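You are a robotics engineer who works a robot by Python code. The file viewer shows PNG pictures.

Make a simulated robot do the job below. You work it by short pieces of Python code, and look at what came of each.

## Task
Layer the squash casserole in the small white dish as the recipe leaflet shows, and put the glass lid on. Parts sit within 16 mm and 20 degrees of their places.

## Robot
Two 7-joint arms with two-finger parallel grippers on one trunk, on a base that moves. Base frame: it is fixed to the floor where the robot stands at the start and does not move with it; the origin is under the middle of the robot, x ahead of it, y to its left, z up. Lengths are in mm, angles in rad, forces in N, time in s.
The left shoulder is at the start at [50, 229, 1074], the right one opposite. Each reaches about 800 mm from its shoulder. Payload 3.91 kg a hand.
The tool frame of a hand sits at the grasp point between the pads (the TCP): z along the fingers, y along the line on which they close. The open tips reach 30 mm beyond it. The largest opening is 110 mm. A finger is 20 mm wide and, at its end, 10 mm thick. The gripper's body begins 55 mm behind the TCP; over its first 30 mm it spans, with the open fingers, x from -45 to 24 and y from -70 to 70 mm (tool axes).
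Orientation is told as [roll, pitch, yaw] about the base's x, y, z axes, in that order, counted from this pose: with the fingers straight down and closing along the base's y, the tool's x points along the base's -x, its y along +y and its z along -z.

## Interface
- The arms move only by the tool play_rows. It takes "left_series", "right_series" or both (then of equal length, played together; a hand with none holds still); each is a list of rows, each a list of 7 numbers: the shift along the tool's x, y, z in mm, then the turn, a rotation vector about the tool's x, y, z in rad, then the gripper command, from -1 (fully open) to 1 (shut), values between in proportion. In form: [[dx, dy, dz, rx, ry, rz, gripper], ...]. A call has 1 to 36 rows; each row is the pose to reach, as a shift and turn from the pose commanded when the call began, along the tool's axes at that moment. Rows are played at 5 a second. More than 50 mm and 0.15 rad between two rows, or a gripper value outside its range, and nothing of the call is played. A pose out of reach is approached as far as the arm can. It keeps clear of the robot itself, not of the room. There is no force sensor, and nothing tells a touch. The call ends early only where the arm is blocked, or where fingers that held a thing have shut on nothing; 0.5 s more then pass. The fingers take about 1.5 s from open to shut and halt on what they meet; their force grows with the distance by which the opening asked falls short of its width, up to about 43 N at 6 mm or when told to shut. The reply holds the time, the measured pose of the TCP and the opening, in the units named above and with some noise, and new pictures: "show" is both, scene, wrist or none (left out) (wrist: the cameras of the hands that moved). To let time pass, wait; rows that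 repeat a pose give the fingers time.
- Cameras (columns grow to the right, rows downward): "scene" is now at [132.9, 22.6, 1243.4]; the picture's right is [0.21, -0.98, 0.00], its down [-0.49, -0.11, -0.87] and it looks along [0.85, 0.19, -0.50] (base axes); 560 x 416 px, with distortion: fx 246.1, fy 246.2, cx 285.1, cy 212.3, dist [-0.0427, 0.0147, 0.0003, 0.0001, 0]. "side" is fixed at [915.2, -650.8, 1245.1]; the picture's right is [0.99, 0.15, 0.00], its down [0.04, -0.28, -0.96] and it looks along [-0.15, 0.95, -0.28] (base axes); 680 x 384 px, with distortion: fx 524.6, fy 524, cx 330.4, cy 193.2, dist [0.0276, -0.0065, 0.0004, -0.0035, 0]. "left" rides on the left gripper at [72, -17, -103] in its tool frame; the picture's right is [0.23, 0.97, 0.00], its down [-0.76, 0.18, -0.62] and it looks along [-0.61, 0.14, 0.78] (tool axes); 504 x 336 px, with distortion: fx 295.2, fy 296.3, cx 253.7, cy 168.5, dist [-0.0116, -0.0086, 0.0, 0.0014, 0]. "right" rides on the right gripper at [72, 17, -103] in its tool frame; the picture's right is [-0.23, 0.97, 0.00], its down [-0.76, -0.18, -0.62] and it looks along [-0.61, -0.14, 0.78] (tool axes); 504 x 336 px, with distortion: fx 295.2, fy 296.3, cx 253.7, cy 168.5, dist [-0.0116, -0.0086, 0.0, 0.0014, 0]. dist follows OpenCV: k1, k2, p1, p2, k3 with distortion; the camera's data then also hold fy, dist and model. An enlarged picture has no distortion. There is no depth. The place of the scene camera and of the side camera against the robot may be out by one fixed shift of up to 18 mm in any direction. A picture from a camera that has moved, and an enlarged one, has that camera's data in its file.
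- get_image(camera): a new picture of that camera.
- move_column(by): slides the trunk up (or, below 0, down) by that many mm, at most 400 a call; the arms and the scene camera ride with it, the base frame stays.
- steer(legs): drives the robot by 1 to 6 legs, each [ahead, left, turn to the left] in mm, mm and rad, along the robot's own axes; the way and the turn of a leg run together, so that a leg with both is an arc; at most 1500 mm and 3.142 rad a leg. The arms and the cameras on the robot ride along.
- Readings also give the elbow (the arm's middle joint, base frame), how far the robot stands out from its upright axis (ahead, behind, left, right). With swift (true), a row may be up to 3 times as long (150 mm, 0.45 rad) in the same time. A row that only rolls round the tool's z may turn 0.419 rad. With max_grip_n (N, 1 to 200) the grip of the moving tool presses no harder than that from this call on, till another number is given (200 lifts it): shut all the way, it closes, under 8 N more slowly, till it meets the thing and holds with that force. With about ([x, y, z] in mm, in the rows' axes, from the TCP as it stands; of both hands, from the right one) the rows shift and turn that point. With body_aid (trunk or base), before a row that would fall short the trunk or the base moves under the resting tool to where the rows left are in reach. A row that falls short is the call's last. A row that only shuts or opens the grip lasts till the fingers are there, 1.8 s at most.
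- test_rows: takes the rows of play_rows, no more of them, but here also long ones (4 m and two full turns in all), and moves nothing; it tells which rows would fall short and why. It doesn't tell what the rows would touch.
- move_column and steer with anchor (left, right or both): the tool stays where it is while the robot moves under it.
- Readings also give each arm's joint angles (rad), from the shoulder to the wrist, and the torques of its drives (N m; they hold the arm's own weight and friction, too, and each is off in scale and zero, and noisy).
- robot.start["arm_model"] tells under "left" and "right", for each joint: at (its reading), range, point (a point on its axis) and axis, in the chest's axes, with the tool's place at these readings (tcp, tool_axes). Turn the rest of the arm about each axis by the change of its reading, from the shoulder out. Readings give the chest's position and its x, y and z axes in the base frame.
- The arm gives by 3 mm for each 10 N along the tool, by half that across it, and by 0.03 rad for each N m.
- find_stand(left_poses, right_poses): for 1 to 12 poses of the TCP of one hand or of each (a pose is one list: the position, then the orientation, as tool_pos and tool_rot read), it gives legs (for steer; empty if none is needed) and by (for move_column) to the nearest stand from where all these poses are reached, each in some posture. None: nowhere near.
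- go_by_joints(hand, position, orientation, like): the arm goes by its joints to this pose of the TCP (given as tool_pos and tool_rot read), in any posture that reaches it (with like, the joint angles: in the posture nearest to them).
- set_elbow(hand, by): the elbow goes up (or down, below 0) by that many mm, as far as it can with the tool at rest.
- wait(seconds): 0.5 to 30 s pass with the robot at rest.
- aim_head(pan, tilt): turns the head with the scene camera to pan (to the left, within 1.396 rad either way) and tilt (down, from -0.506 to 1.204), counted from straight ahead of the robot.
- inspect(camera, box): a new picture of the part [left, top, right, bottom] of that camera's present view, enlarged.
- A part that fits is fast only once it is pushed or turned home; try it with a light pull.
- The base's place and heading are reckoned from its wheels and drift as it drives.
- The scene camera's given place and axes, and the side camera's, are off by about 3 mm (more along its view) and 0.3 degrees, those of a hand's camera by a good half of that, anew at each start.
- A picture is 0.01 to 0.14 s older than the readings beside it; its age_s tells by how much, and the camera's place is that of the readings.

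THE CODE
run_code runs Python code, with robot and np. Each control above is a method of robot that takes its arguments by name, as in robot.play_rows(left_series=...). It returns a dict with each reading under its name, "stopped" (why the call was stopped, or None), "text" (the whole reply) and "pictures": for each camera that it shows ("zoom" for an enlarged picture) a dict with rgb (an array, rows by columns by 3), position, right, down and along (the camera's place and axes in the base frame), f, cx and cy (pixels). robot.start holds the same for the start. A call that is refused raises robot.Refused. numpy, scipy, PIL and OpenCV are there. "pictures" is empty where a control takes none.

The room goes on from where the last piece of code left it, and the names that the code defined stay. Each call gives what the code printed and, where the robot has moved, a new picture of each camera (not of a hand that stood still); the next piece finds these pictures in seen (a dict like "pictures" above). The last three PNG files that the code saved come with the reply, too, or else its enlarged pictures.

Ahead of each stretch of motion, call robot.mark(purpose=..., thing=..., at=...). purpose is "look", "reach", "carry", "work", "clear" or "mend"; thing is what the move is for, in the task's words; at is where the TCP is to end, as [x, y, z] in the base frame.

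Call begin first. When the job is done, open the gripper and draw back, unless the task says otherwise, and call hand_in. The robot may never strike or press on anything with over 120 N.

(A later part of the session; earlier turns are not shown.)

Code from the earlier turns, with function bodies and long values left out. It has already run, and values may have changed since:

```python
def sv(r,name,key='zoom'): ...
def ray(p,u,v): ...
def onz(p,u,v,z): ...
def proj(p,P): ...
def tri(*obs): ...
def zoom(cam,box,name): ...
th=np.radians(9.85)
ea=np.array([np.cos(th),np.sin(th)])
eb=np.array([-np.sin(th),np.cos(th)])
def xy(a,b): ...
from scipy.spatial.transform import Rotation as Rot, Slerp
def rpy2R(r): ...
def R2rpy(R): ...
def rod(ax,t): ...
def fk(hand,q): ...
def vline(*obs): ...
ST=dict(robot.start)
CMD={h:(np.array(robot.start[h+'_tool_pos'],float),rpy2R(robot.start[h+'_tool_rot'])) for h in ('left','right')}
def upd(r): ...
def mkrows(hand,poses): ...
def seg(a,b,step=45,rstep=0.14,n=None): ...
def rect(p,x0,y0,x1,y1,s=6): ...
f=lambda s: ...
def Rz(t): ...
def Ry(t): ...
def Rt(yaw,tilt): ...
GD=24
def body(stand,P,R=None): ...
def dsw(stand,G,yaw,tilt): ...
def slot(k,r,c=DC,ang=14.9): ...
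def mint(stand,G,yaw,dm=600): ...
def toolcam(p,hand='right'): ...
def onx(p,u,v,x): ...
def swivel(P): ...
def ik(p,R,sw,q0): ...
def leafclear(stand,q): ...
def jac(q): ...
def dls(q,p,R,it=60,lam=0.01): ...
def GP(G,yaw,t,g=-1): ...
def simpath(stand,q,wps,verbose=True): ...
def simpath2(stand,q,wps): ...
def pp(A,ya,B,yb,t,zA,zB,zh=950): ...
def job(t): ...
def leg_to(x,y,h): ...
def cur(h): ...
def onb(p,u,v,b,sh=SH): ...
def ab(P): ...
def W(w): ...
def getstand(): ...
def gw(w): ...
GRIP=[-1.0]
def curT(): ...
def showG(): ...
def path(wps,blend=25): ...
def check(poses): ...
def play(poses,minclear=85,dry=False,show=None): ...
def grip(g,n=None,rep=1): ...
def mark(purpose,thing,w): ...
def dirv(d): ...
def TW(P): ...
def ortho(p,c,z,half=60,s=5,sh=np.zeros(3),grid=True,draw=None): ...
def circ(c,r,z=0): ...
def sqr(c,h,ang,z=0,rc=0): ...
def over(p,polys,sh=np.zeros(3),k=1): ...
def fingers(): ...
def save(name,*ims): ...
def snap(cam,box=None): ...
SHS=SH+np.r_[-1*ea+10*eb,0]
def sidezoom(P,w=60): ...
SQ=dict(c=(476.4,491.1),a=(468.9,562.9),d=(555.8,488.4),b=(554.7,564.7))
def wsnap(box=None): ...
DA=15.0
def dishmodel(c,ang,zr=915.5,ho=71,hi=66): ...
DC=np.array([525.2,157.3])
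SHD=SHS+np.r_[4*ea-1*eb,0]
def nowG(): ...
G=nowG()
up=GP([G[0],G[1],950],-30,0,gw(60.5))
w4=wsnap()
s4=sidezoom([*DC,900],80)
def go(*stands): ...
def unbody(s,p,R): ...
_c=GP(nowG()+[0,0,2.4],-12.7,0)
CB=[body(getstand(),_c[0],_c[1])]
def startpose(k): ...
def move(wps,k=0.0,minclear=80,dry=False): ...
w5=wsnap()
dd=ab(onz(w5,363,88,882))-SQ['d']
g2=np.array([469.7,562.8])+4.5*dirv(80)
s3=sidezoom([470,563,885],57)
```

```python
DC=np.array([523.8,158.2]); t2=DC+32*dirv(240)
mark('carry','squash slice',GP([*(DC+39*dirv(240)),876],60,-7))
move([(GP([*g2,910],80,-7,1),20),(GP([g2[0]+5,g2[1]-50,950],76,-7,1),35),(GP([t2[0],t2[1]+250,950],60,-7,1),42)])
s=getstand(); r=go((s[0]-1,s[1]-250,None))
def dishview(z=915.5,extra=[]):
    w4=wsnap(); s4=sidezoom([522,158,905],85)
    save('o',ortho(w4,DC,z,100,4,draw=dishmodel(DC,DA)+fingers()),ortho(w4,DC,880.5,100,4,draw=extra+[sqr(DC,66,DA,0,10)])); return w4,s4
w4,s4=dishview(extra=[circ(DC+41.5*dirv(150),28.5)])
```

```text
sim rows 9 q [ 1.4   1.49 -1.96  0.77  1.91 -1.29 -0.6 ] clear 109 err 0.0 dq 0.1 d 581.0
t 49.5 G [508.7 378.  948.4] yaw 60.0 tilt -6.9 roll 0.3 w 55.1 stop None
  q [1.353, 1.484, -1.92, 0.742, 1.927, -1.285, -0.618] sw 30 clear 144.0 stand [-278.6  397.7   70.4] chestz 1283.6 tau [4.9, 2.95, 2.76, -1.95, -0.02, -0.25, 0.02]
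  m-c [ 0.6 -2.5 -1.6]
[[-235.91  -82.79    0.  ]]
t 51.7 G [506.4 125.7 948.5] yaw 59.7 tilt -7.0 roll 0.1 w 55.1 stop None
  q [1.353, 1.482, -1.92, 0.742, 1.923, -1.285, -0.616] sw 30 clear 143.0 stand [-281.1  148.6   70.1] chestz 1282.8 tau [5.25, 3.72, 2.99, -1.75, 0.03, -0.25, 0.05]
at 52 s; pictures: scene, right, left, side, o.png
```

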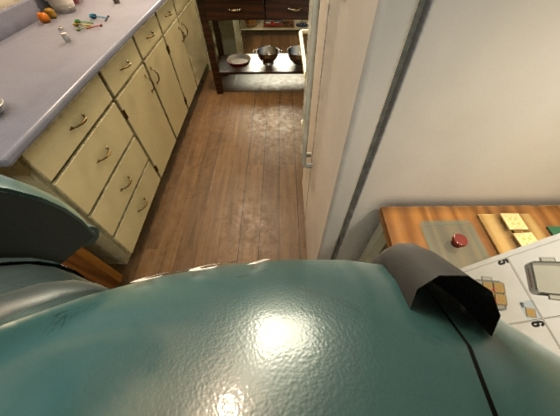

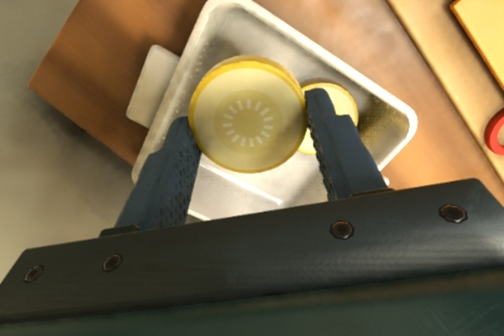

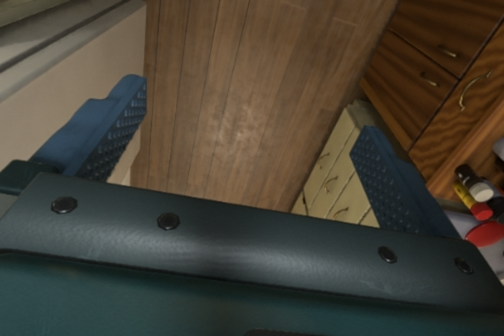

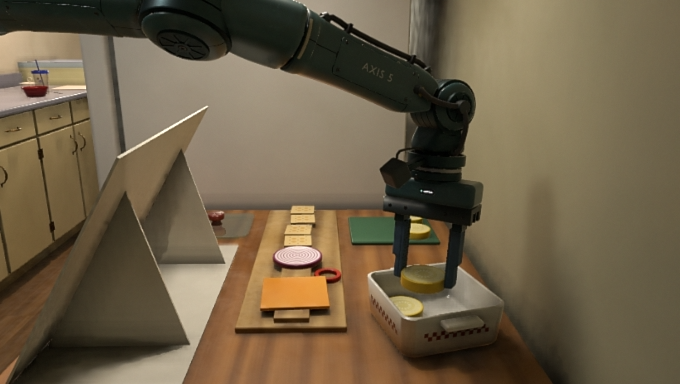

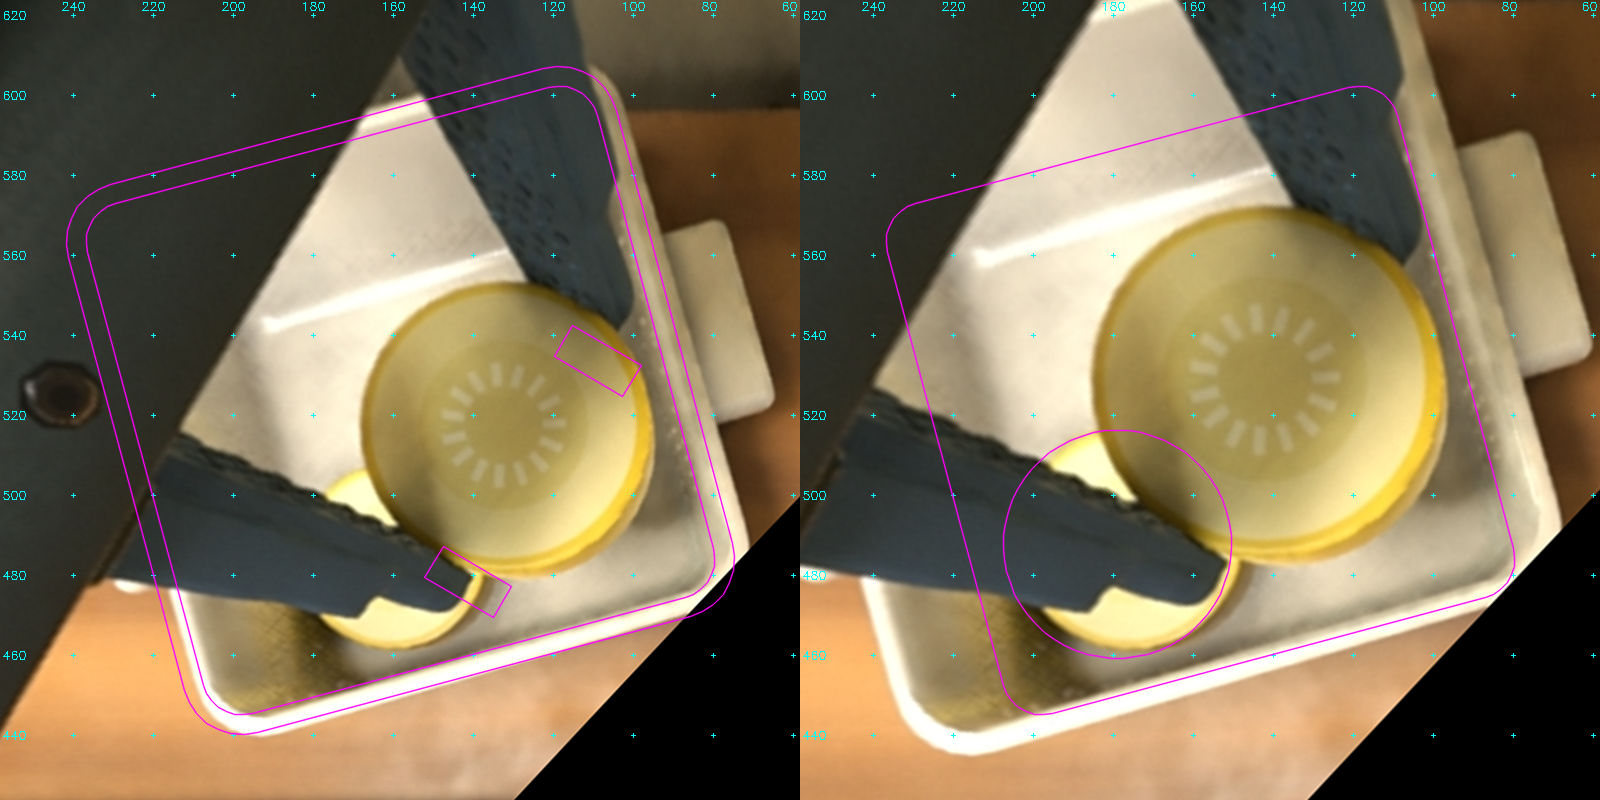

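```python
DC=np.array([524.7,156.2]); t2=DC+40.5*dirv(240)
move([(GP([*(t2+1*dirv(60)),895],61,-7,1),16)],k=0.3)
print('target',t2)
w4,s4=dishview(extra=[circ((489.3,176.6),28.3)]+fingers())
```

```text
sim rows 5 q [ 1.15  1.37 -1.98  0.62  2.16 -1.15 -0.72] clear 127 err 0.0 dq 0.07 d 593.0
t 53.1 G [505.6 121.2 893.3] yaw 61.1 tilt -6.9 roll 0.4 w 55.1 stop None
  q [1.114, 1.363, -1.948, 0.59, 2.169, -1.159, -0.742] sw 45 clear 124.0 stand [-281.1  148.7   70.1] chestz 1282.8 tau [5.22, 7.12, 1.9, -3.15, 0.04, -0.34, 0.0]
  m-c [ 1.  -1.4 -2.2]
target [504.45       121.12597115]
at 53 s; pictures: scene, right, side, o.png
```

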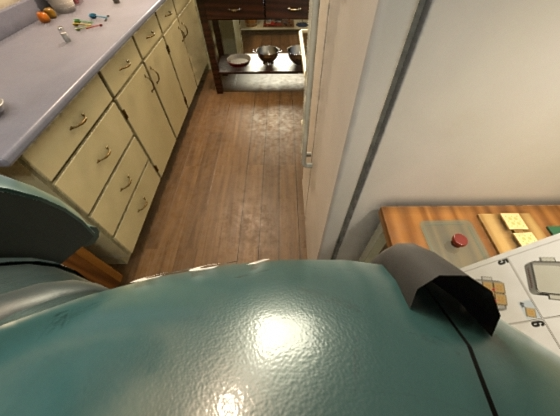

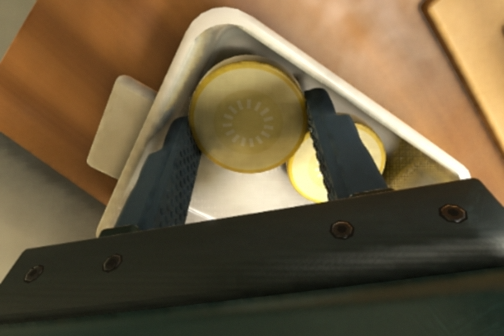

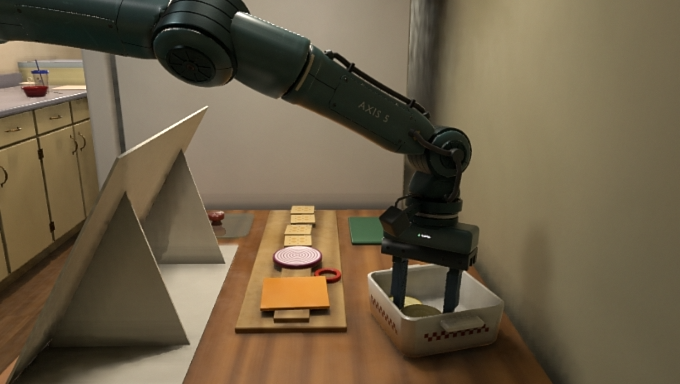

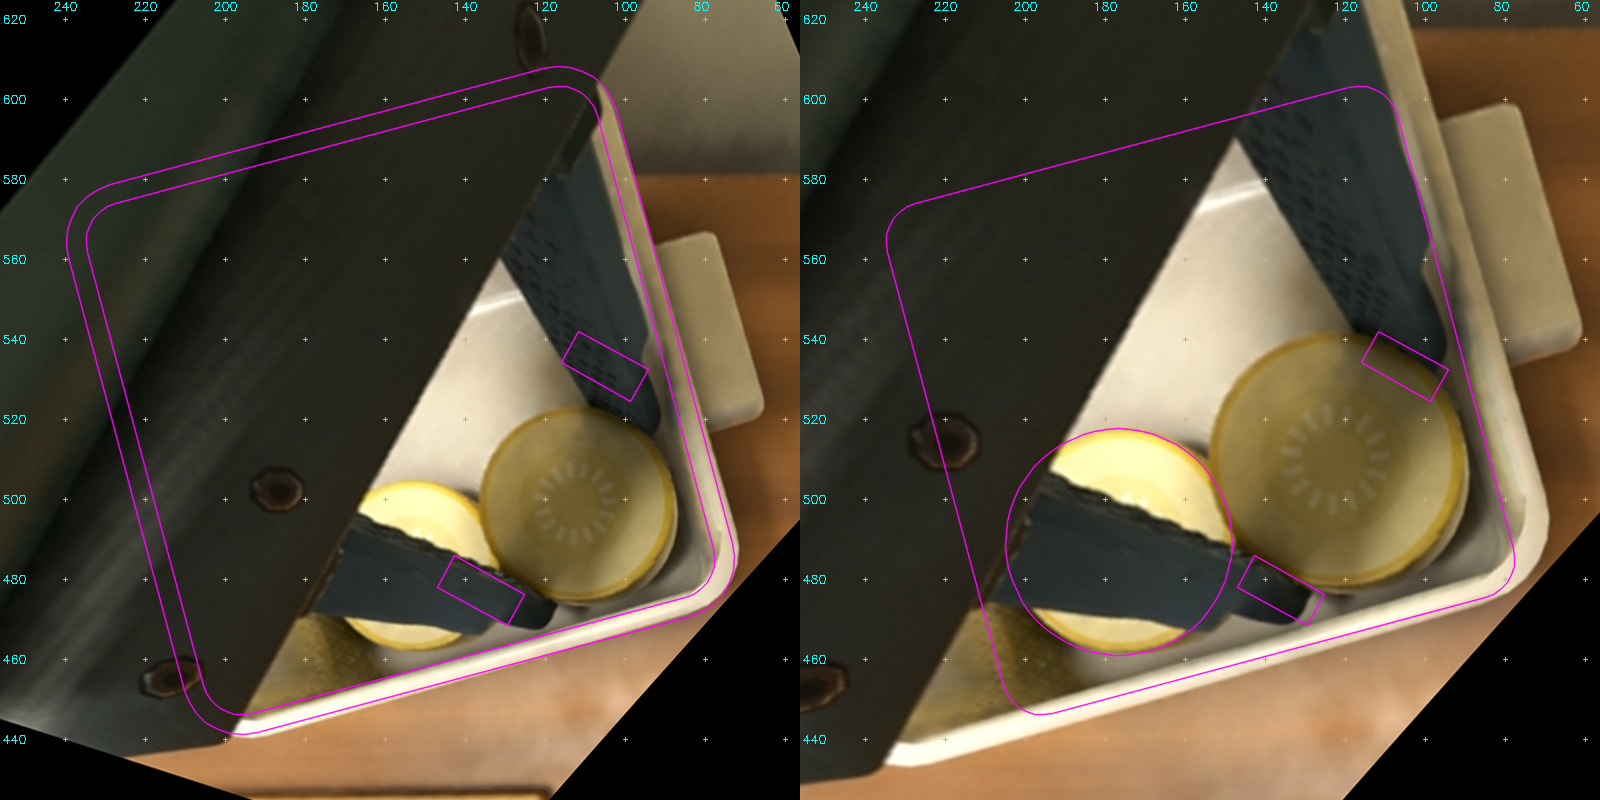

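```python
t2=np.array([504.9,121.6])
move([(GP([*t2,876.3],61,-7,1),10)],k=1)
mark('clear','squash slice',GP([*(t2+15*dirv(60)),950],61,-7))
grip(gw(60))
move([(GP([*(t2+1.5*dirv(60)),890],61,-7,gw(60)),12),(GP([*(t2+12*dirv(60)),925],61,-7,gw(60)),22),(GP([*(t2+16*dirv(60)),952],55,-4,gw(62)),25)],k=0.5)
w4,s4=dishview(extra=[circ((489.3,176.6),28.3),circ(DC+44.5*dirv(240),28.3)])
```

```text
sim rows 4 q [ 1.04  1.31 -1.95  0.53  2.24 -1.13 -0.77] clear 115 err 0.0 dq 0.03 d 599.0
t 54.1 G [503.8 122.1 876.8] yaw 61.0 tilt -6.9 roll 0.4 w 55.1 stop None
  q [1.037, 1.319, -1.936, 0.536, 2.236, -1.136, -0.771] sw 48 clear 114.0 stand [-281.   148.8   70.1] chestz 1282.8 tau [5.11, 7.8, 1.32, -2.8, 0.03, -0.28, 0.01]
  m-c [-0.  -1.1 -1.7]
t 54.7 G [504.2 122.3 876.5] yaw 61.0 tilt -6.9 roll 0.4 w 59.2 stop None
  q [1.033, 1.316, -1.934, 0.529, 2.239, -1.136, -0.773] sw 49 clear 114.0 stand [-281.1  148.8   70.1] chestz 1282.9 tau [5.29, 7.16, 0.73, -1.92, -0.02, -0.6, 0.06]
sim rows 6 q [ 1.36  1.49 -1.9   0.74  1.94 -1.26 -0.54] clear 118 err 0.0 dq 0.08 d 583.0
t 56.3 G [513.4 133.  953. ] yaw 55.1 tilt -3.9 roll 0.0 w 60.3 stop None
  q [1.312, 1.487, -1.854, 0.737, 1.937, -1.26, -0.55] sw 29 clear 143.0 stand [-281.1  148.8   70.1] chestz 1282.8 tau [5.04, 4.12, 2.97, -1.62, 0.11, -0.24, 0.0]
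  m-c [ 0.8 -2.9 -0. ]
at 56 s; pictures: scene, right, side, o.png
```

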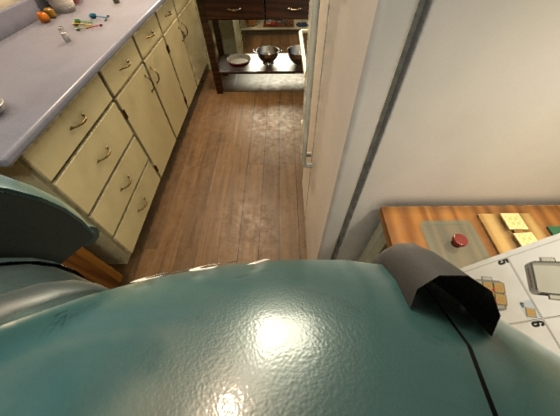

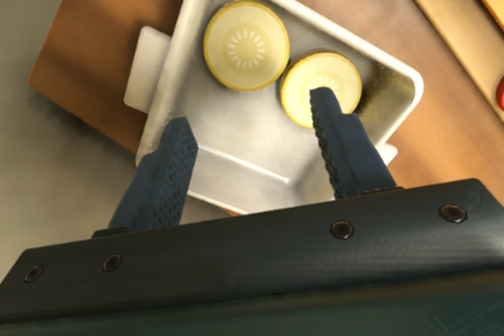

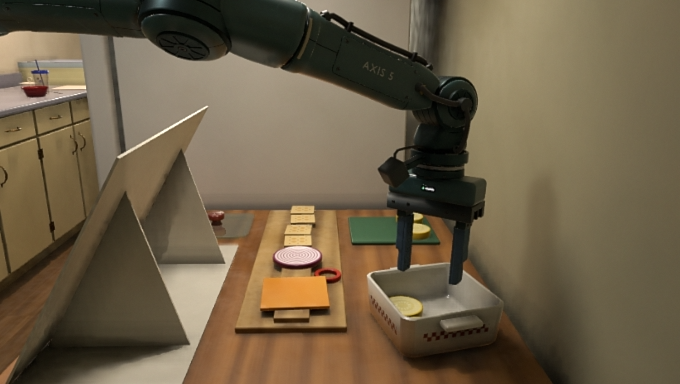

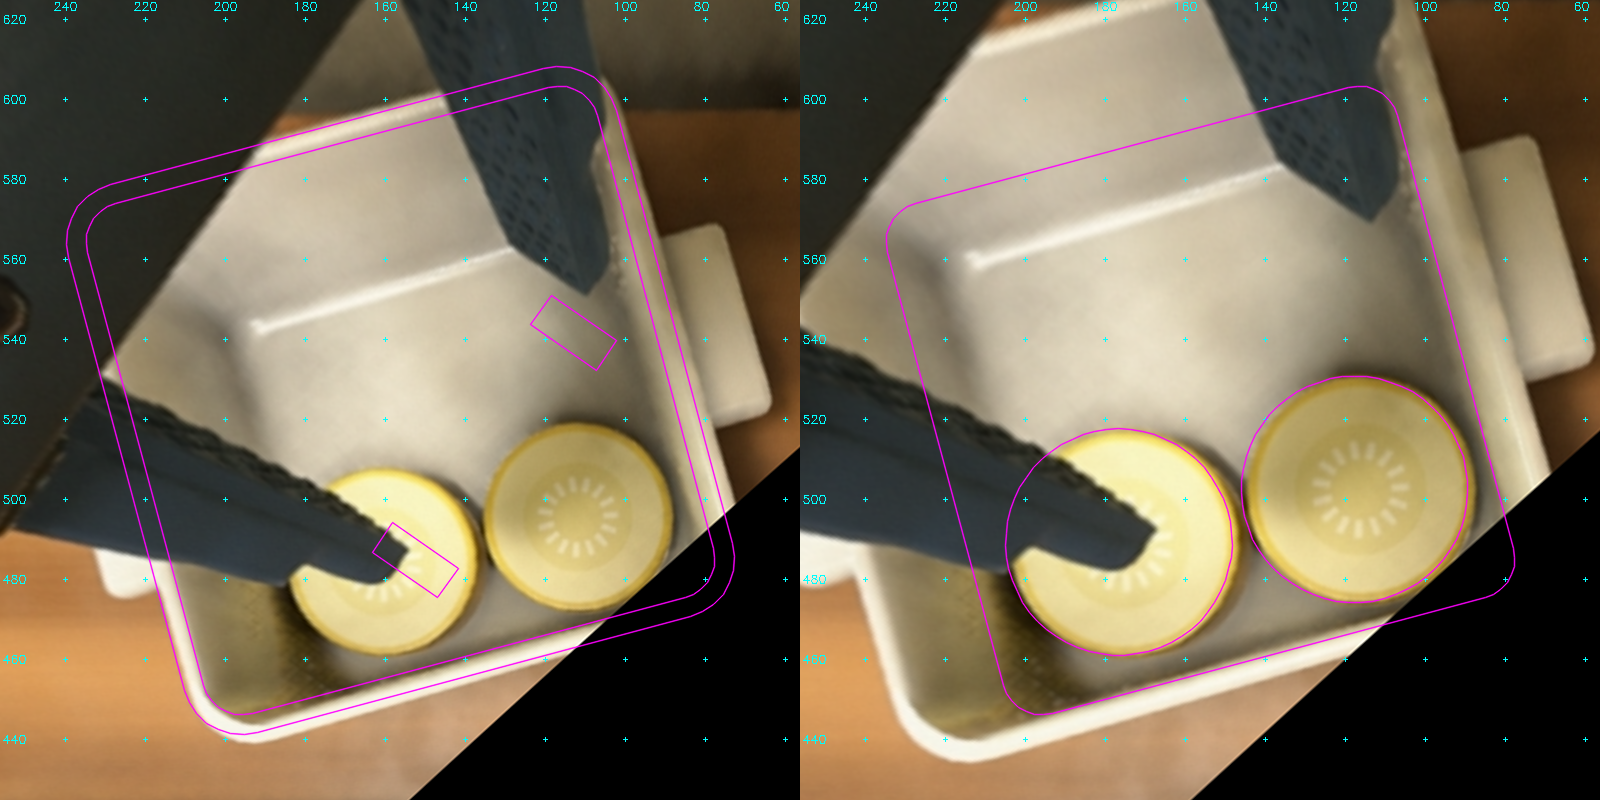

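```python
g3=np.array(SQ['d'])-4*dirv(35)
mark('reach','squash slice',GP([*g3,879],35,14))
r=go((-276.5,401,None))
print(dsw(getstand(),[*g3,879],35,14))
move([(GP([*(g3-6*dirv(35)),914],35,14,gw(72)),35)])
save('o',ortho(wsnap(),(555,500),882,60,5,draw=[circ(SQ['d'],28.3),circ(SQ['b'],28.3)]+fingers()))
```

```text
[[238.75  81.46   0.  ]]
t 58.7 G [519.5 390.7 951.5] yaw 55.1 tilt -3.9 roll 0.0 w 60.3 stop None
  q [1.311, 1.485, -1.854, 0.735, 1.939, -1.258, -0.552] sw 29 clear 143.0 stand [-276.1  406.4   70. ] chestz 1283.2 tau [4.85, 4.05, 2.89, -1.6, 0.07, -0.21, 0.03]
592.9312088285216
sim rows 5 q [ 1.23  1.4  -1.87  0.8   2.03 -0.84 -0.1 ] clear 135 err 0.0 dq 0.12 d 578.0
t 60.3 G [546.6 481.6 913.3] yaw 35.4 tilt 14.0 roll 0.2 w 71.3 stop None
  q [1.199, 1.408, -1.831, 0.81, 2.021, -0.845, -0.108] sw 33 clear 134.0 stand [-274.9  406.7   70. ] chestz 1281.9 tau [6.26, 6.06, 3.19, -1.48, 0.11, 0.07, 0.0]
  m-c [-2.2 -1.5 -0.7]
at 60 s; pictures: scene, right, left, side, o.png
```

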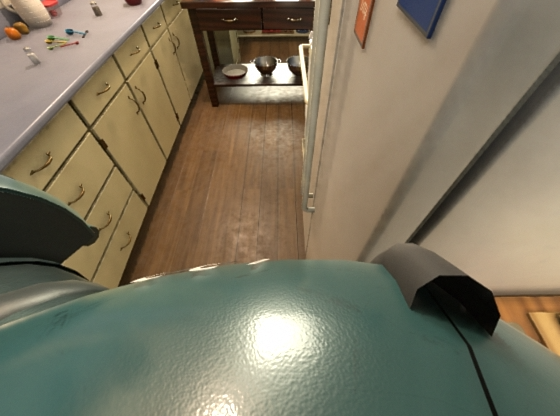

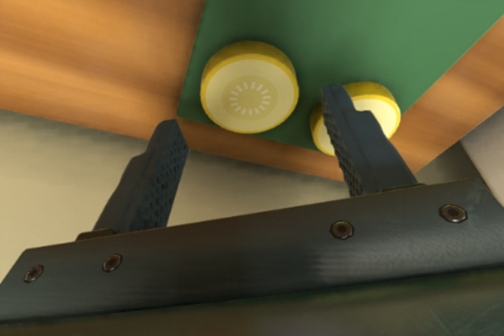

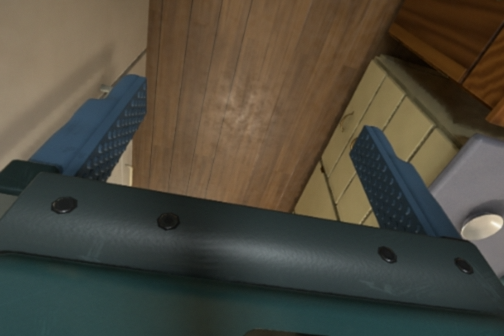

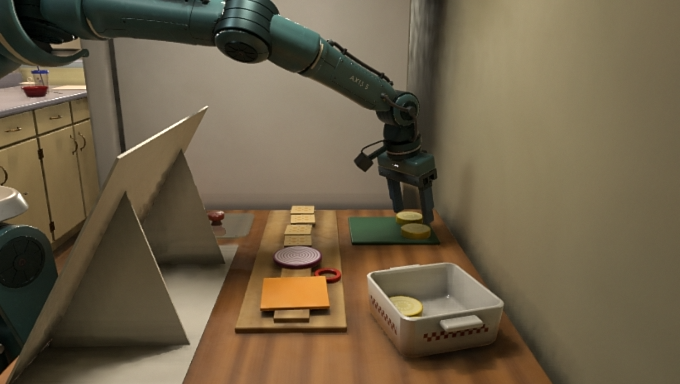

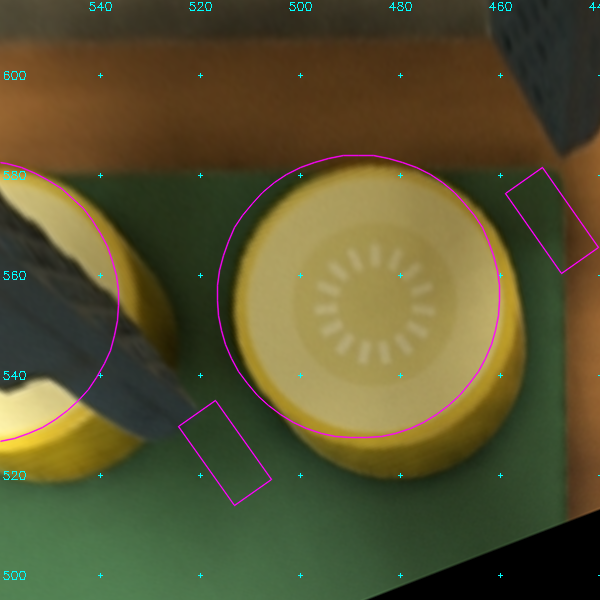

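```python
c3=np.array([554.2,485.3]); g3=c3-4.5*dirv(35)
move([(GP([*g3,879],35,14,gw(72)),14)],k=0.8)
grip(1,15); G3=nowG()
save('o1',ortho(wsnap(),c3,882,50,5,draw=[circ(c3,28.3)]+fingers()))
assert 52<ST['right_grip_width']<58
DC=np.array([523.3,154.6]); t3=DC+28*dirv(60)
mark('carry','squash slice',GP([*(DC+42*dirv(60)),877],60,14))
move([(GP([*(g3-4*dirv(35)),905],35,14,1),18),(GP([t3[0],t3[1]+265,952],60,14,1),30)])
s=getstand(); r=go((-276,s[1]-265,None))
w4,s4=dishview(extra=[circ(DC+41*dirv(150),28.3),circ(DC+44*dirv(240),28.3)])
```

```text
sim rows 4 q [ 1.08  1.31 -1.83  0.67  2.17 -0.8  -0.2 ] clear 118 err 0.0 dq 0.06 d 589.0
t 61.4 G [551.6 481.1 878.5] yaw 35.5 tilt 14.0 roll 0.2 w 71.3 stop None
  q [1.047, 1.293, -1.801, 0.63, 2.196, -0.805, -0.237] sw 39 clear 115.0 stand [-274.9  406.6   70. ] chestz 1281.9 tau [7.13, 7.73, 2.26, -2.23, 0.06, 0.12, 0.09]
  m-c [-0.6 -2.8 -1. ]
t 63.2 G [551.7 481.1 878.4] yaw 35.0 tilt 14.0 roll 0.0 w 55.2 stop None
  q [1.049, 1.293, -1.803, 0.632, 2.192, -0.803, -0.225] sw 39 clear 115.0 stand [-274.8  406.7   70. ] chestz 1281.9 tau [6.83, 7.21, 2.38, -2.52, 0.09, 0.06, 0.04]
sim rows 7 q [ 1.23  1.56 -1.76  0.89  2.08 -0.97 -0.65] clear 120 err 0.0 dq 0.15 d 568.0
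t 65.2 G [538.8 441.9 953. ] yaw 60.2 tilt 14.2 roll -0.1 w 55.2 stop None
  q [1.178, 1.56, -1.709, 0.876, 2.093, -0.969, -0.667] sw 28 clear 147.0 stand [-274.9  406.6   70. ] chestz 1281.9 tau [4.35, 6.4, 3.74, -1.4, 0.2, 0.1, 0.09]
  m-c [ 1.5 -1.9  1. ]
[[-249.47  -89.44    0.  ]]
t 67.6 G [540.3 169.9 953.4] yaw 59.6 tilt 14.1 roll -0.1 w 55.2 stop None
  q [1.178, 1.56, -1.71, 0.876, 2.093, -0.967, -0.665] sw 28 clear 147.0 stand [-273.5  144.1   69.4] chestz 1283.2 tau [4.41, 6.41, 3.75, -1.45, 0.19, 0.06, 0.04]
at 68 s; pictures: scene, right, left, side, o1.png, o.png
```

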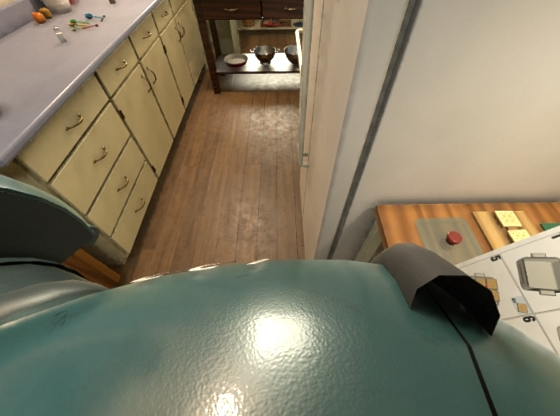

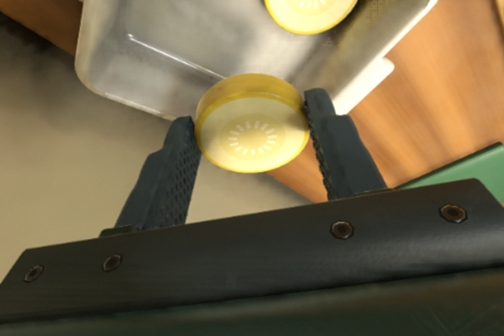

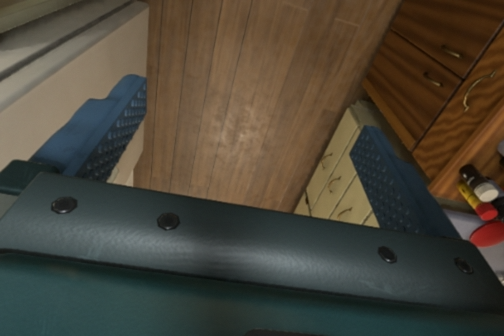

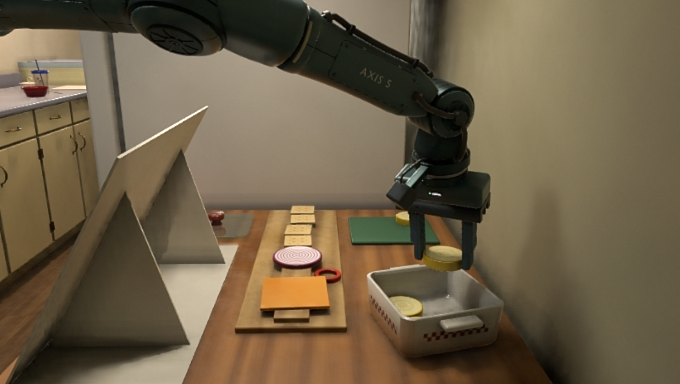

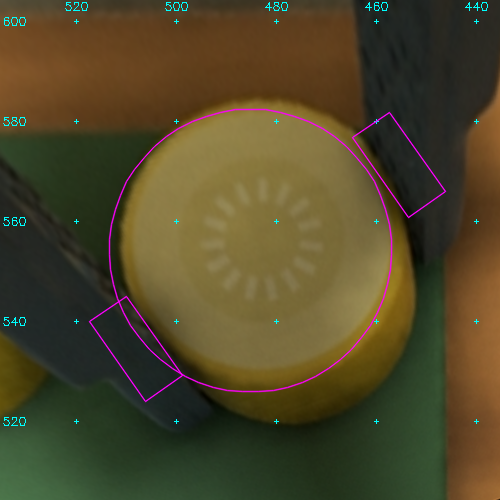

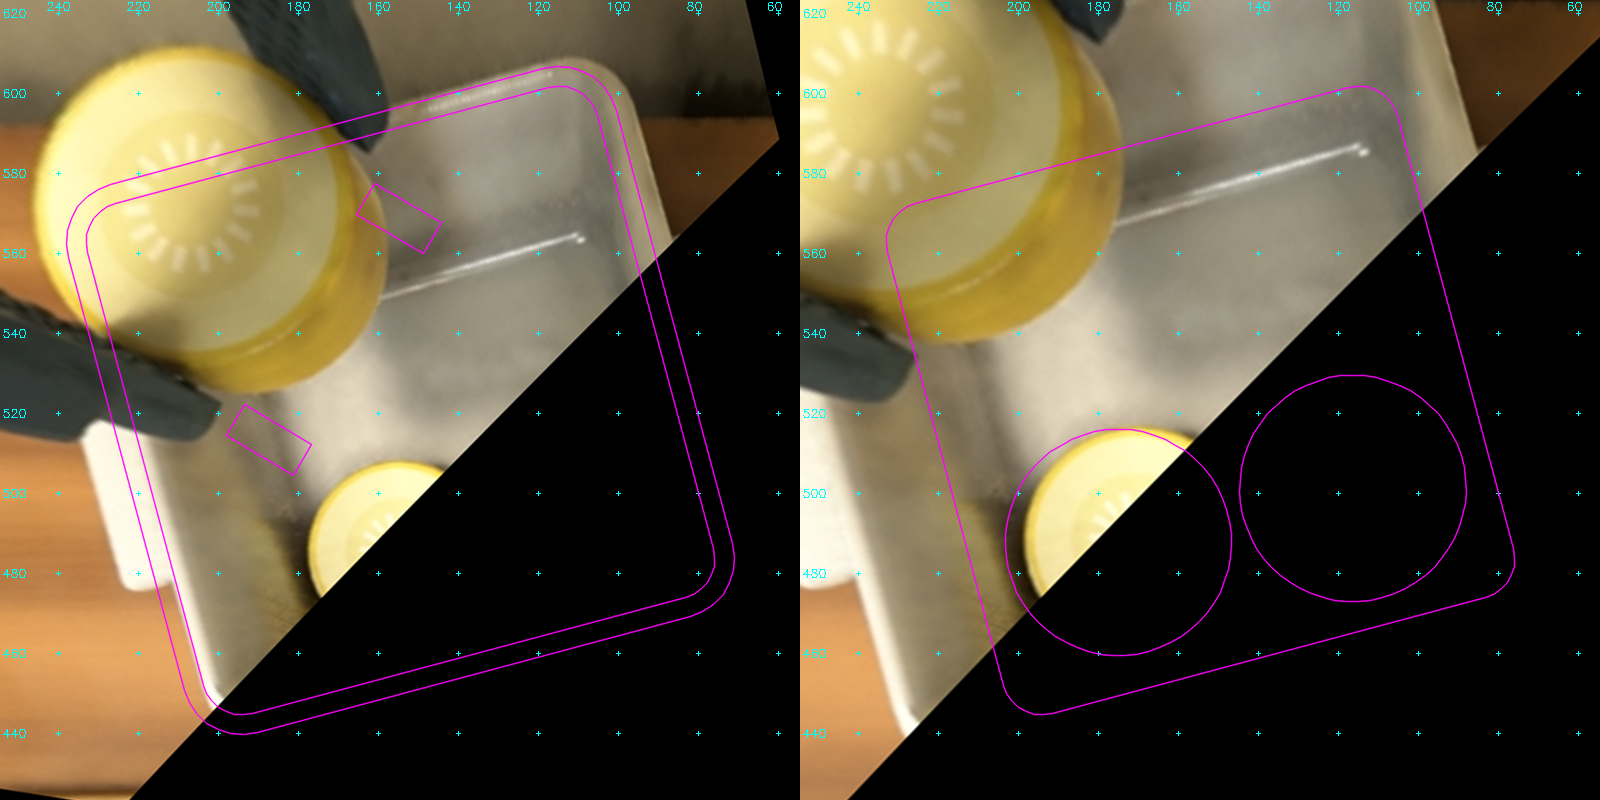

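```python
def disc(c,n,r,h):
    n=np.array(n,float); n/=np.linalg.norm(n); e1=np.cross(n,[0,1,0.]); e1/=np.linalg.norm(e1); e2=np.cross(n,e1); t=np.linspace(0,2*np.pi,60)[:,None]
    top=np.array(c)+r*(np.cos(t)*e1+np.sin(t)*e2); return [top,top-h*n]
G=nowG(); dm=disc(G+np.r_[4.5*dirv(60),3.5],[0,0,1],28.3,14.3)
wz=wsnap([160,55,340,185]); s4=sidezoom(G,55)
save('o',over(wz,dm+fingers()),over(s4,dm+fingers(),SHD+np.r_[-4*eb+1.5*ea,0]))
```

```text
at 68 s; pictures: o.png
```

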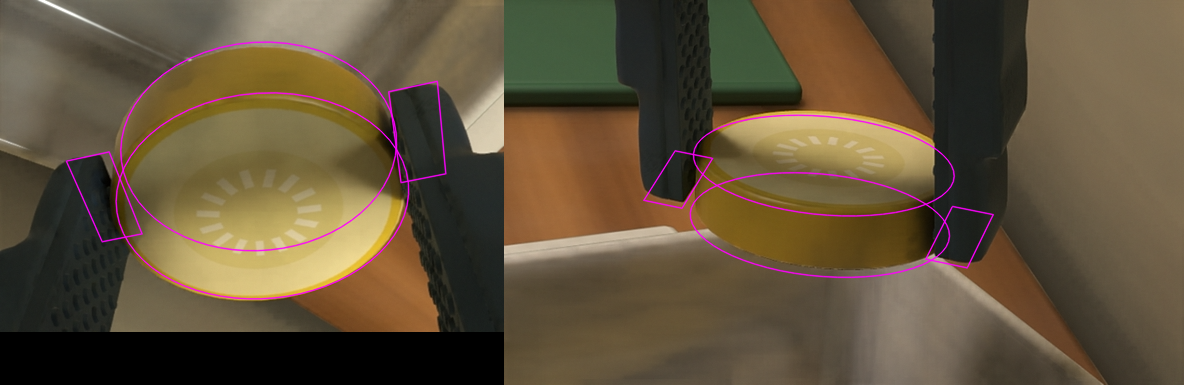

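```python
DC=np.array([525.0,150.9]); t3=DC+40.3*dirv(60); print(t3,dsw(getstand(),[*t3,877],60,14))
move([(GP([*(t3-10*dirv(60)),930],60,14,1),16),(GP([*(t3-2*dirv(60)),895],60,14,1),16)],k=0.6)
w4,s4=dishview(extra=[circ((488.3,170),28.3)]+fingers())
```

```text
[545.15       185.80082377] 595.3283321003773
sim rows 6 q [ 1.03  1.39 -1.78  0.67  2.34 -0.88 -0.81] clear 126 err 0.0 dq 0.06 d 589.0
t 69.0 G [544.9 183.7 895.6] yaw 60.0 tilt 14.1 roll 0.1 w 55.2 stop None
  q [1.009, 1.384, -1.745, 0.661, 2.332, -0.885, -0.813] sw 39 clear 124.0 stand [-273.5  143.7   69.4] chestz 1283.2 tau [6.07, 8.88, 2.63, -2.12, 0.14, 0.15, 0.08]
  m-c [ 1.6 -1.2  1.5]
at 69 s; pictures: scene, right, side, o.png
```

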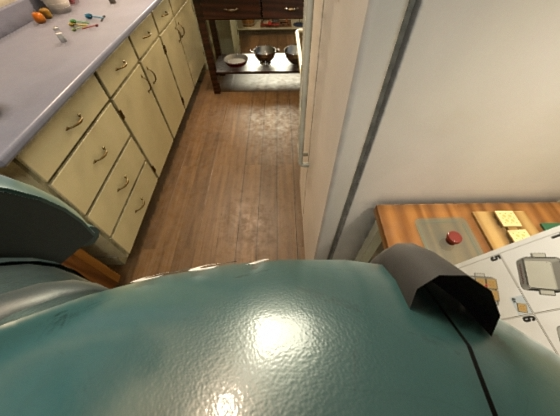

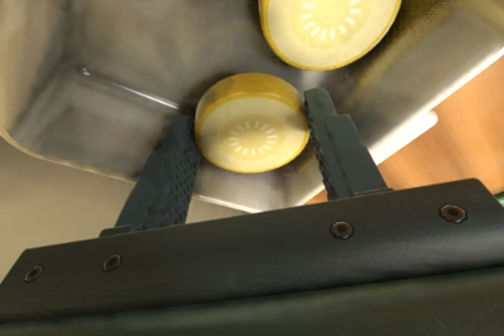

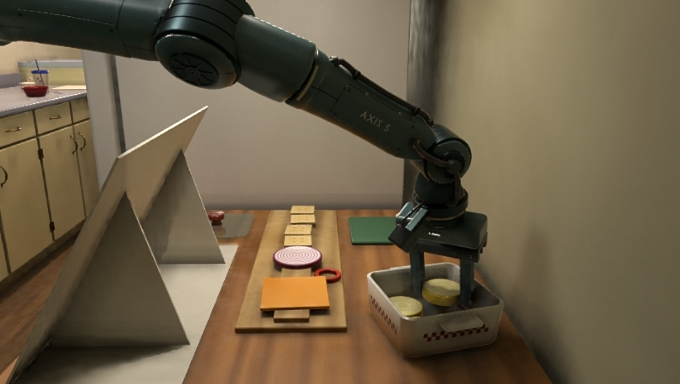

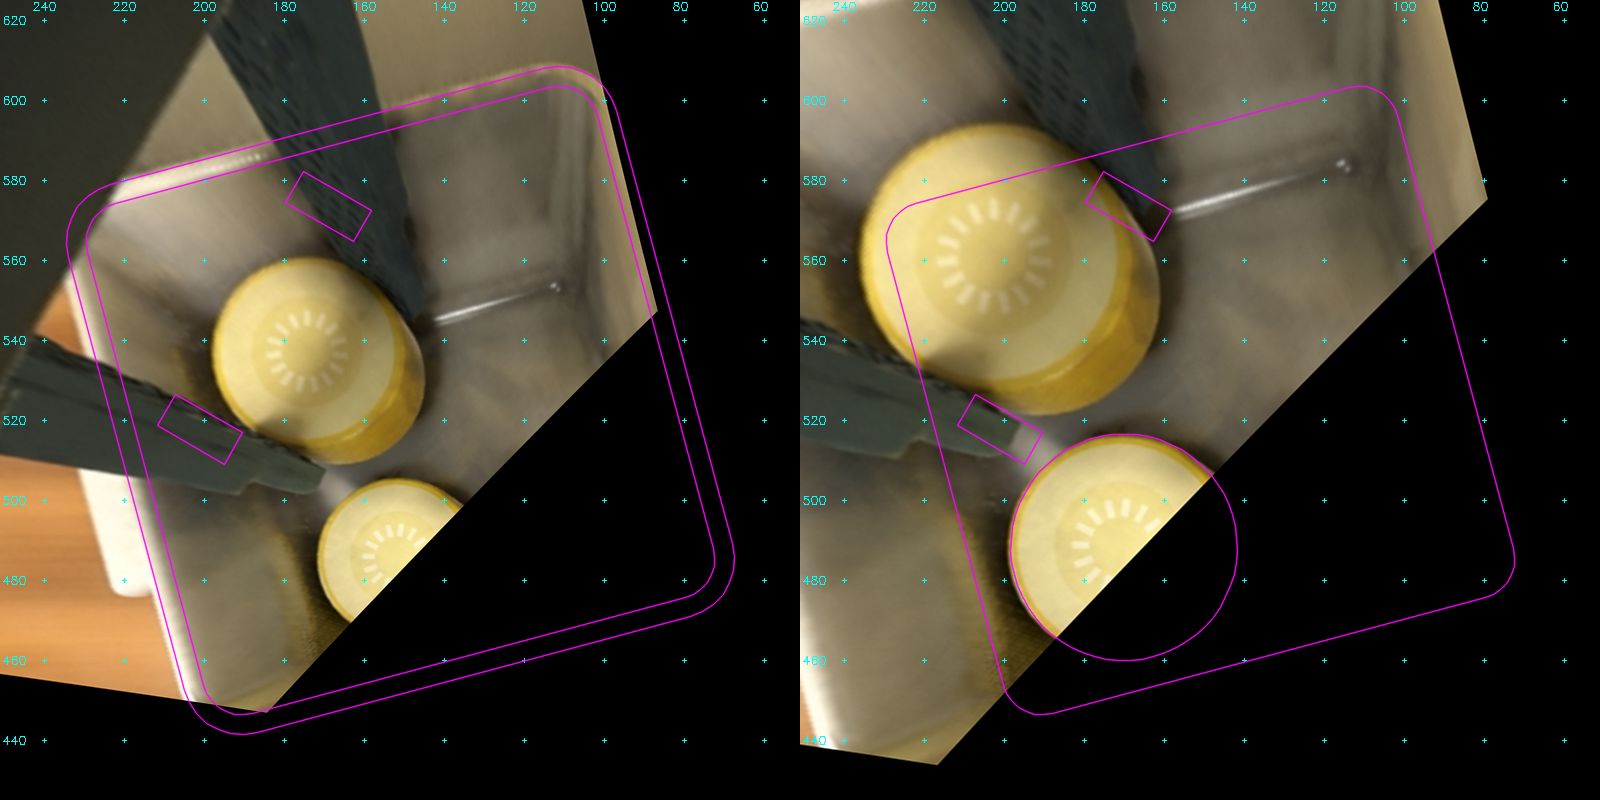

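```python
t3=np.array([545.1,186.2])
move([(GP([*t3,877],60,14,1),10)],k=1)
mark('clear','squash slice',GP([*(t3-24*dirv(60)),952],50,14))
grip(gw(60))
move([(GP([*(t3-2*dirv(60)),891],60,14,gw(60)),12),(GP([*(t3-14*dirv(60)),925],60,14,gw(60)),22),(GP([*(t3-26*dirv(60)),955],50,14,gw(62)),25)],k=0.7)
w4,s4=dishview(extra=[circ((488.3,170),28.3),circ(DC+45*dirv(60),28.3)])
g4=np.array([553.5,561.5])-4.5*dirv(10)
mark('reach','squash slice',GP([*g4,879],10,17))
r=go((-276.5,402,None))
print(dsw(getstand(),[*g4,879],10,17))
move([(GP([*(g4-7*dirv(10)),914],10,17,gw(72)),35)])
save('o1',ortho(wsnap(),(555,560),882,60,5,draw=[circ((553.5,561.5),28.3)]+fingers()))
```

```text
sim rows 4 q [ 0.95  1.33 -1.74  0.59  2.4  -0.87 -0.86] clear 114 err 0.0 dq 0.03 d 596.0
t 70.3 G [545.6 184.6 879. ] yaw 59.9 tilt 14.2 roll -0.2 w 55.2 stop None
  q [0.946, 1.33, -1.731, 0.588, 2.393, -0.871, -0.852] sw 41 clear 113.0 stand [-275.5  142.1   69.4] chestz 1283.9 tau [5.5, 7.16, 2.35, -2.6, 0.33, 0.7, -0.08]
  m-c [ 4.  -1.3  3.5]
t 70.8 G [543.9 185.6 879.6] yaw 60.1 tilt 14.1 roll -0.3 w 59.1 stop None
  q [0.946, 1.33, -1.73, 0.59, 2.391, -0.873, -0.853] sw 41 clear 113.0 stand [-275.4  142.1   69.4] chestz 1283.9 tau [5.49, 7.23, 1.99, -2.75, 0.21, 0.75, 0.05]
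sim rows 6 q [ 1.18  1.61 -1.7   0.99  2.   -0.92 -0.41] clear 117 err 0.0 dq 0.17 d 556.0
t 72.4 G [531.5 164.  952.2] yaw 50.2 tilt 14.2 roll 0.1 w 60.0 stop None
  q [1.117, 1.616, -1.656, 0.995, 2.016, -0.909, -0.419] sw 28 clear 153.0 stand [-274.2  142.8   69.4] chestz 1282.5 tau [4.31, 6.82, 4.12, -1.64, 0.25, -0.03, -0.01]
  m-c [-0.3 -0.6  0.1]
[[241.78  93.4    0.  ]]
t 74.6 G [534.6 421.9 952.2] yaw 49.8 tilt 14.2 roll 0.2 w 60.0 stop None
  q [1.117, 1.616, -1.656, 0.991, 2.019, -0.911, -0.424] sw 28 clear 153.0 stand [-272.1  408.2   68.8] chestz 1283.4 tau [4.06, 6.59, 4.06, -1.37, 0.14, 0.03, 0.05]
591.2912335917663
sim rows 7 q [ 1.18  1.23 -1.66  0.83  1.59 -0.91  0.69] clear 123 err 0.0 dq 0.22 d 574.0
t 76.7 G [542.2 559.7 915.2] yaw 10.6 tilt 17.0 roll 0.3 w 71.3 stop None
  q [1.159, 1.237, -1.611, 0.831, 1.576, -0.922, 0.672] sw 20 clear 120.0 stand [-272.3  408.2   68.8] chestz 1283.4 tau [8.94, 6.02, 3.65, -0.54, 0.0, 0.14, -0.01]
  m-c [0.2 0.1 1.2]
at 77 s; pictures: scene, right, left, side, o.png, o1.png
```

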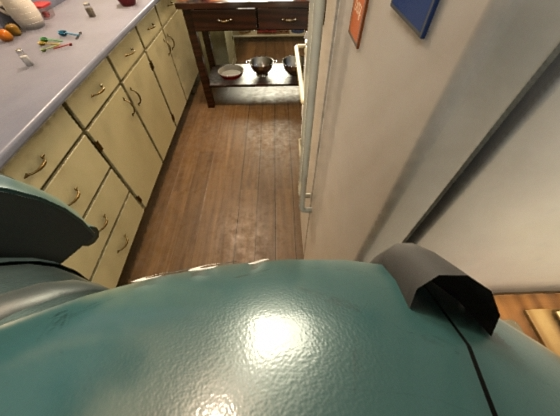

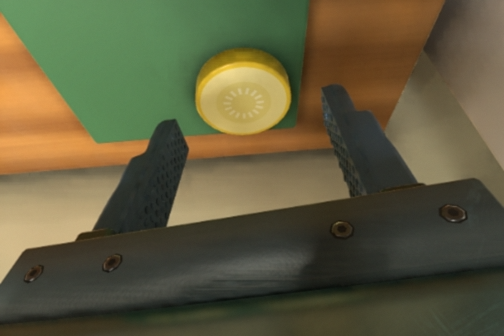

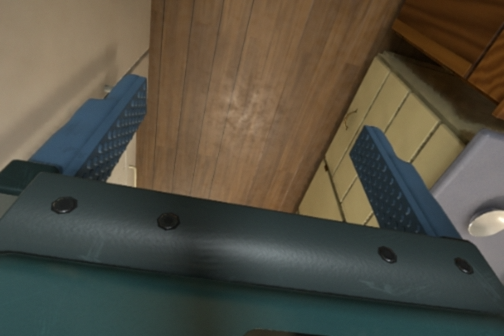

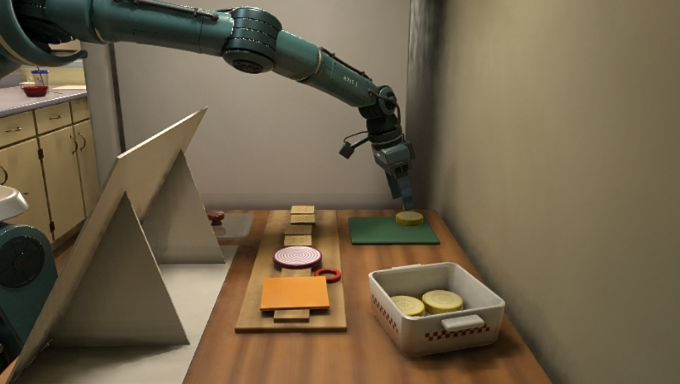

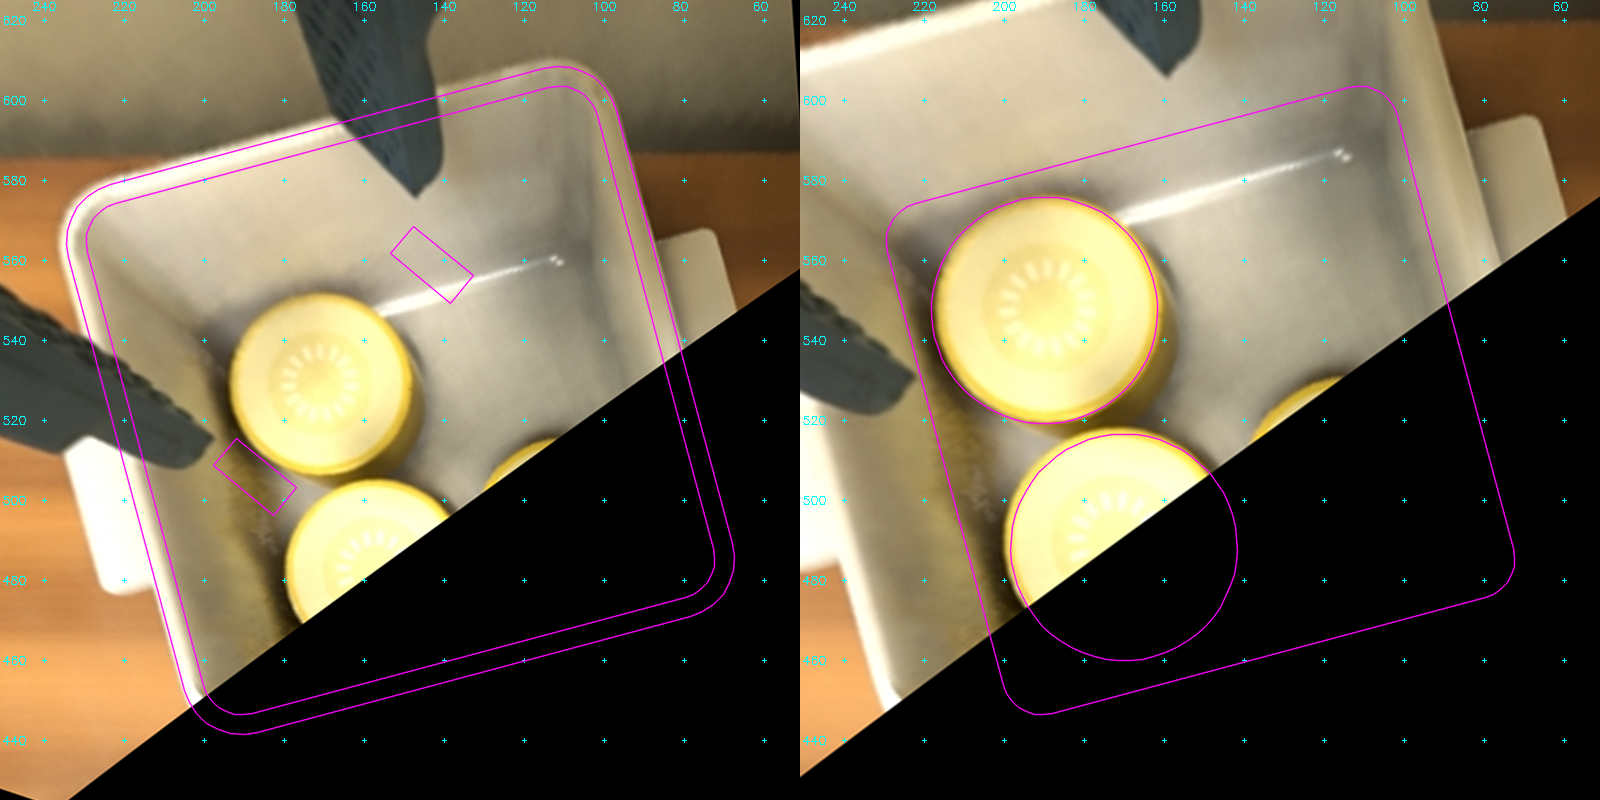

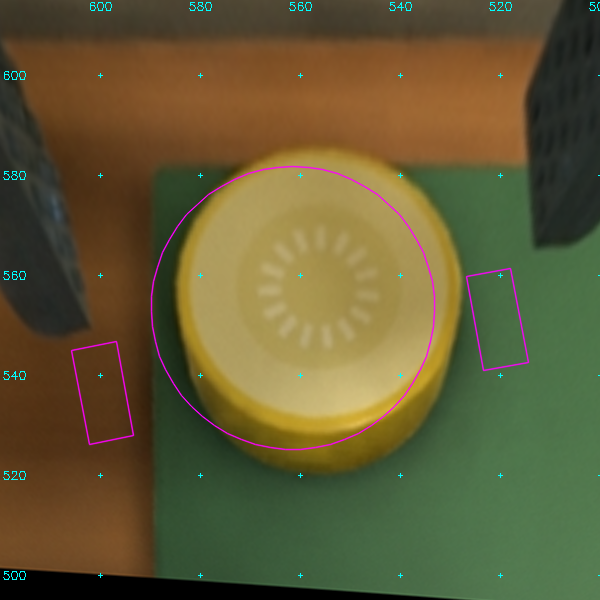

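```python
c4_=np.array([557.3,556.3]); g4=c4_-3*dirv(10)
move([(GP([*(g4-4*dirv(10)),900],10,17,gw(72)),12),(GP([*g4,880],10,17,gw(72)),14)],k=0.8)
grip(1,15); G4=nowG()
save('o1',ortho(wsnap(),c4_,882,50,5,draw=[circ(c4_,28.3)]+fingers()))
assert 52<ST['right_grip_width']<58
DC=np.array([527.,150]); t4=DC+22*dirv(-30)
mark('carry','squash slice',GP([*(DC+41*dirv(-30)),878],-30,17))
move([(GP([*(g4-5*dirv(10)),905],10,17,1),18),(GP([t4[0],t4[1]+300,952],-30,17,1),32)])
s=getstand(); r=go((-275,s[1]-300,None))
w4,s4=dishview(extra=[circ(DC+44*dirv(59),28.3),circ(DC+44*dirv(240),28.3)])
```

```text
sim rows 5 q [ 1.07  1.11 -1.59  0.6   1.69 -0.87  0.54] clear 100 err 0.0 dq 0.07 d 595.0
t 78.0 G [553.4 556.5 878.7] yaw 10.6 tilt 17.0 roll 0.3 w 71.3 stop None
  q [1.054, 1.108, -1.567, 0.583, 1.689, -0.867, 0.515] sw 22 clear 98.0 stand [-272.3  408.3   68.8] chestz 1283.4 tau [9.9, 7.37, 2.46, -0.99, -0.13, 0.12, 0.1]
  m-c [-0.7  0.5 -0.3]
t 79.7 G [553.6 556.3 878.9] yaw 10.1 tilt 17.0 roll 0.2 w 54.9 stop None
  q [1.054, 1.108, -1.567, 0.583, 1.688, -0.867, 0.522] sw 22 clear 98.0 stand [-272.3  408.2   68.8] chestz 1283.4 tau [9.59, 6.89, 2.59, -0.92, -0.01, 0.13, 0.02]
sim rows 9 q [ 1.2   1.46 -1.63  0.99  1.47 -1.11  1.34] clear 103 err 0.0 dq 0.14 d 556.0
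t 82.3 G [546.9 438.8 950.9] yaw -29.6 tilt 16.9 roll 0.7 w 54.9 stop None
  q [1.197, 1.475, -1.632, 0.998, 1.48, -1.091, 1.332] sw 21 clear 142.0 stand [-272.8  409.    68.8] chestz 1284.5 tau [6.2, 5.13, 4.16, -1.12, -0.19, -0.06, 0.0]
  m-c [ 1.2 -1.3 -1.1]
[[-280.59 -106.16    0.  ]]
t 84.7 G [543.  127.5 951.1] yaw -30.0 tilt 17.0 roll 0.6 w 54.9 stop None
  q [1.197, 1.471, -1.632, 0.997, 1.48, -1.093, 1.332] sw 21 clear 141.0 stand [-275.1  103.6   68.4] chestz 1284.2 tau [6.6, 5.61, 4.13, -0.92, -0.16, -0.02, 0.04]
at 85 s; pictures: scene, right, left, side, o1.png, o.png
```

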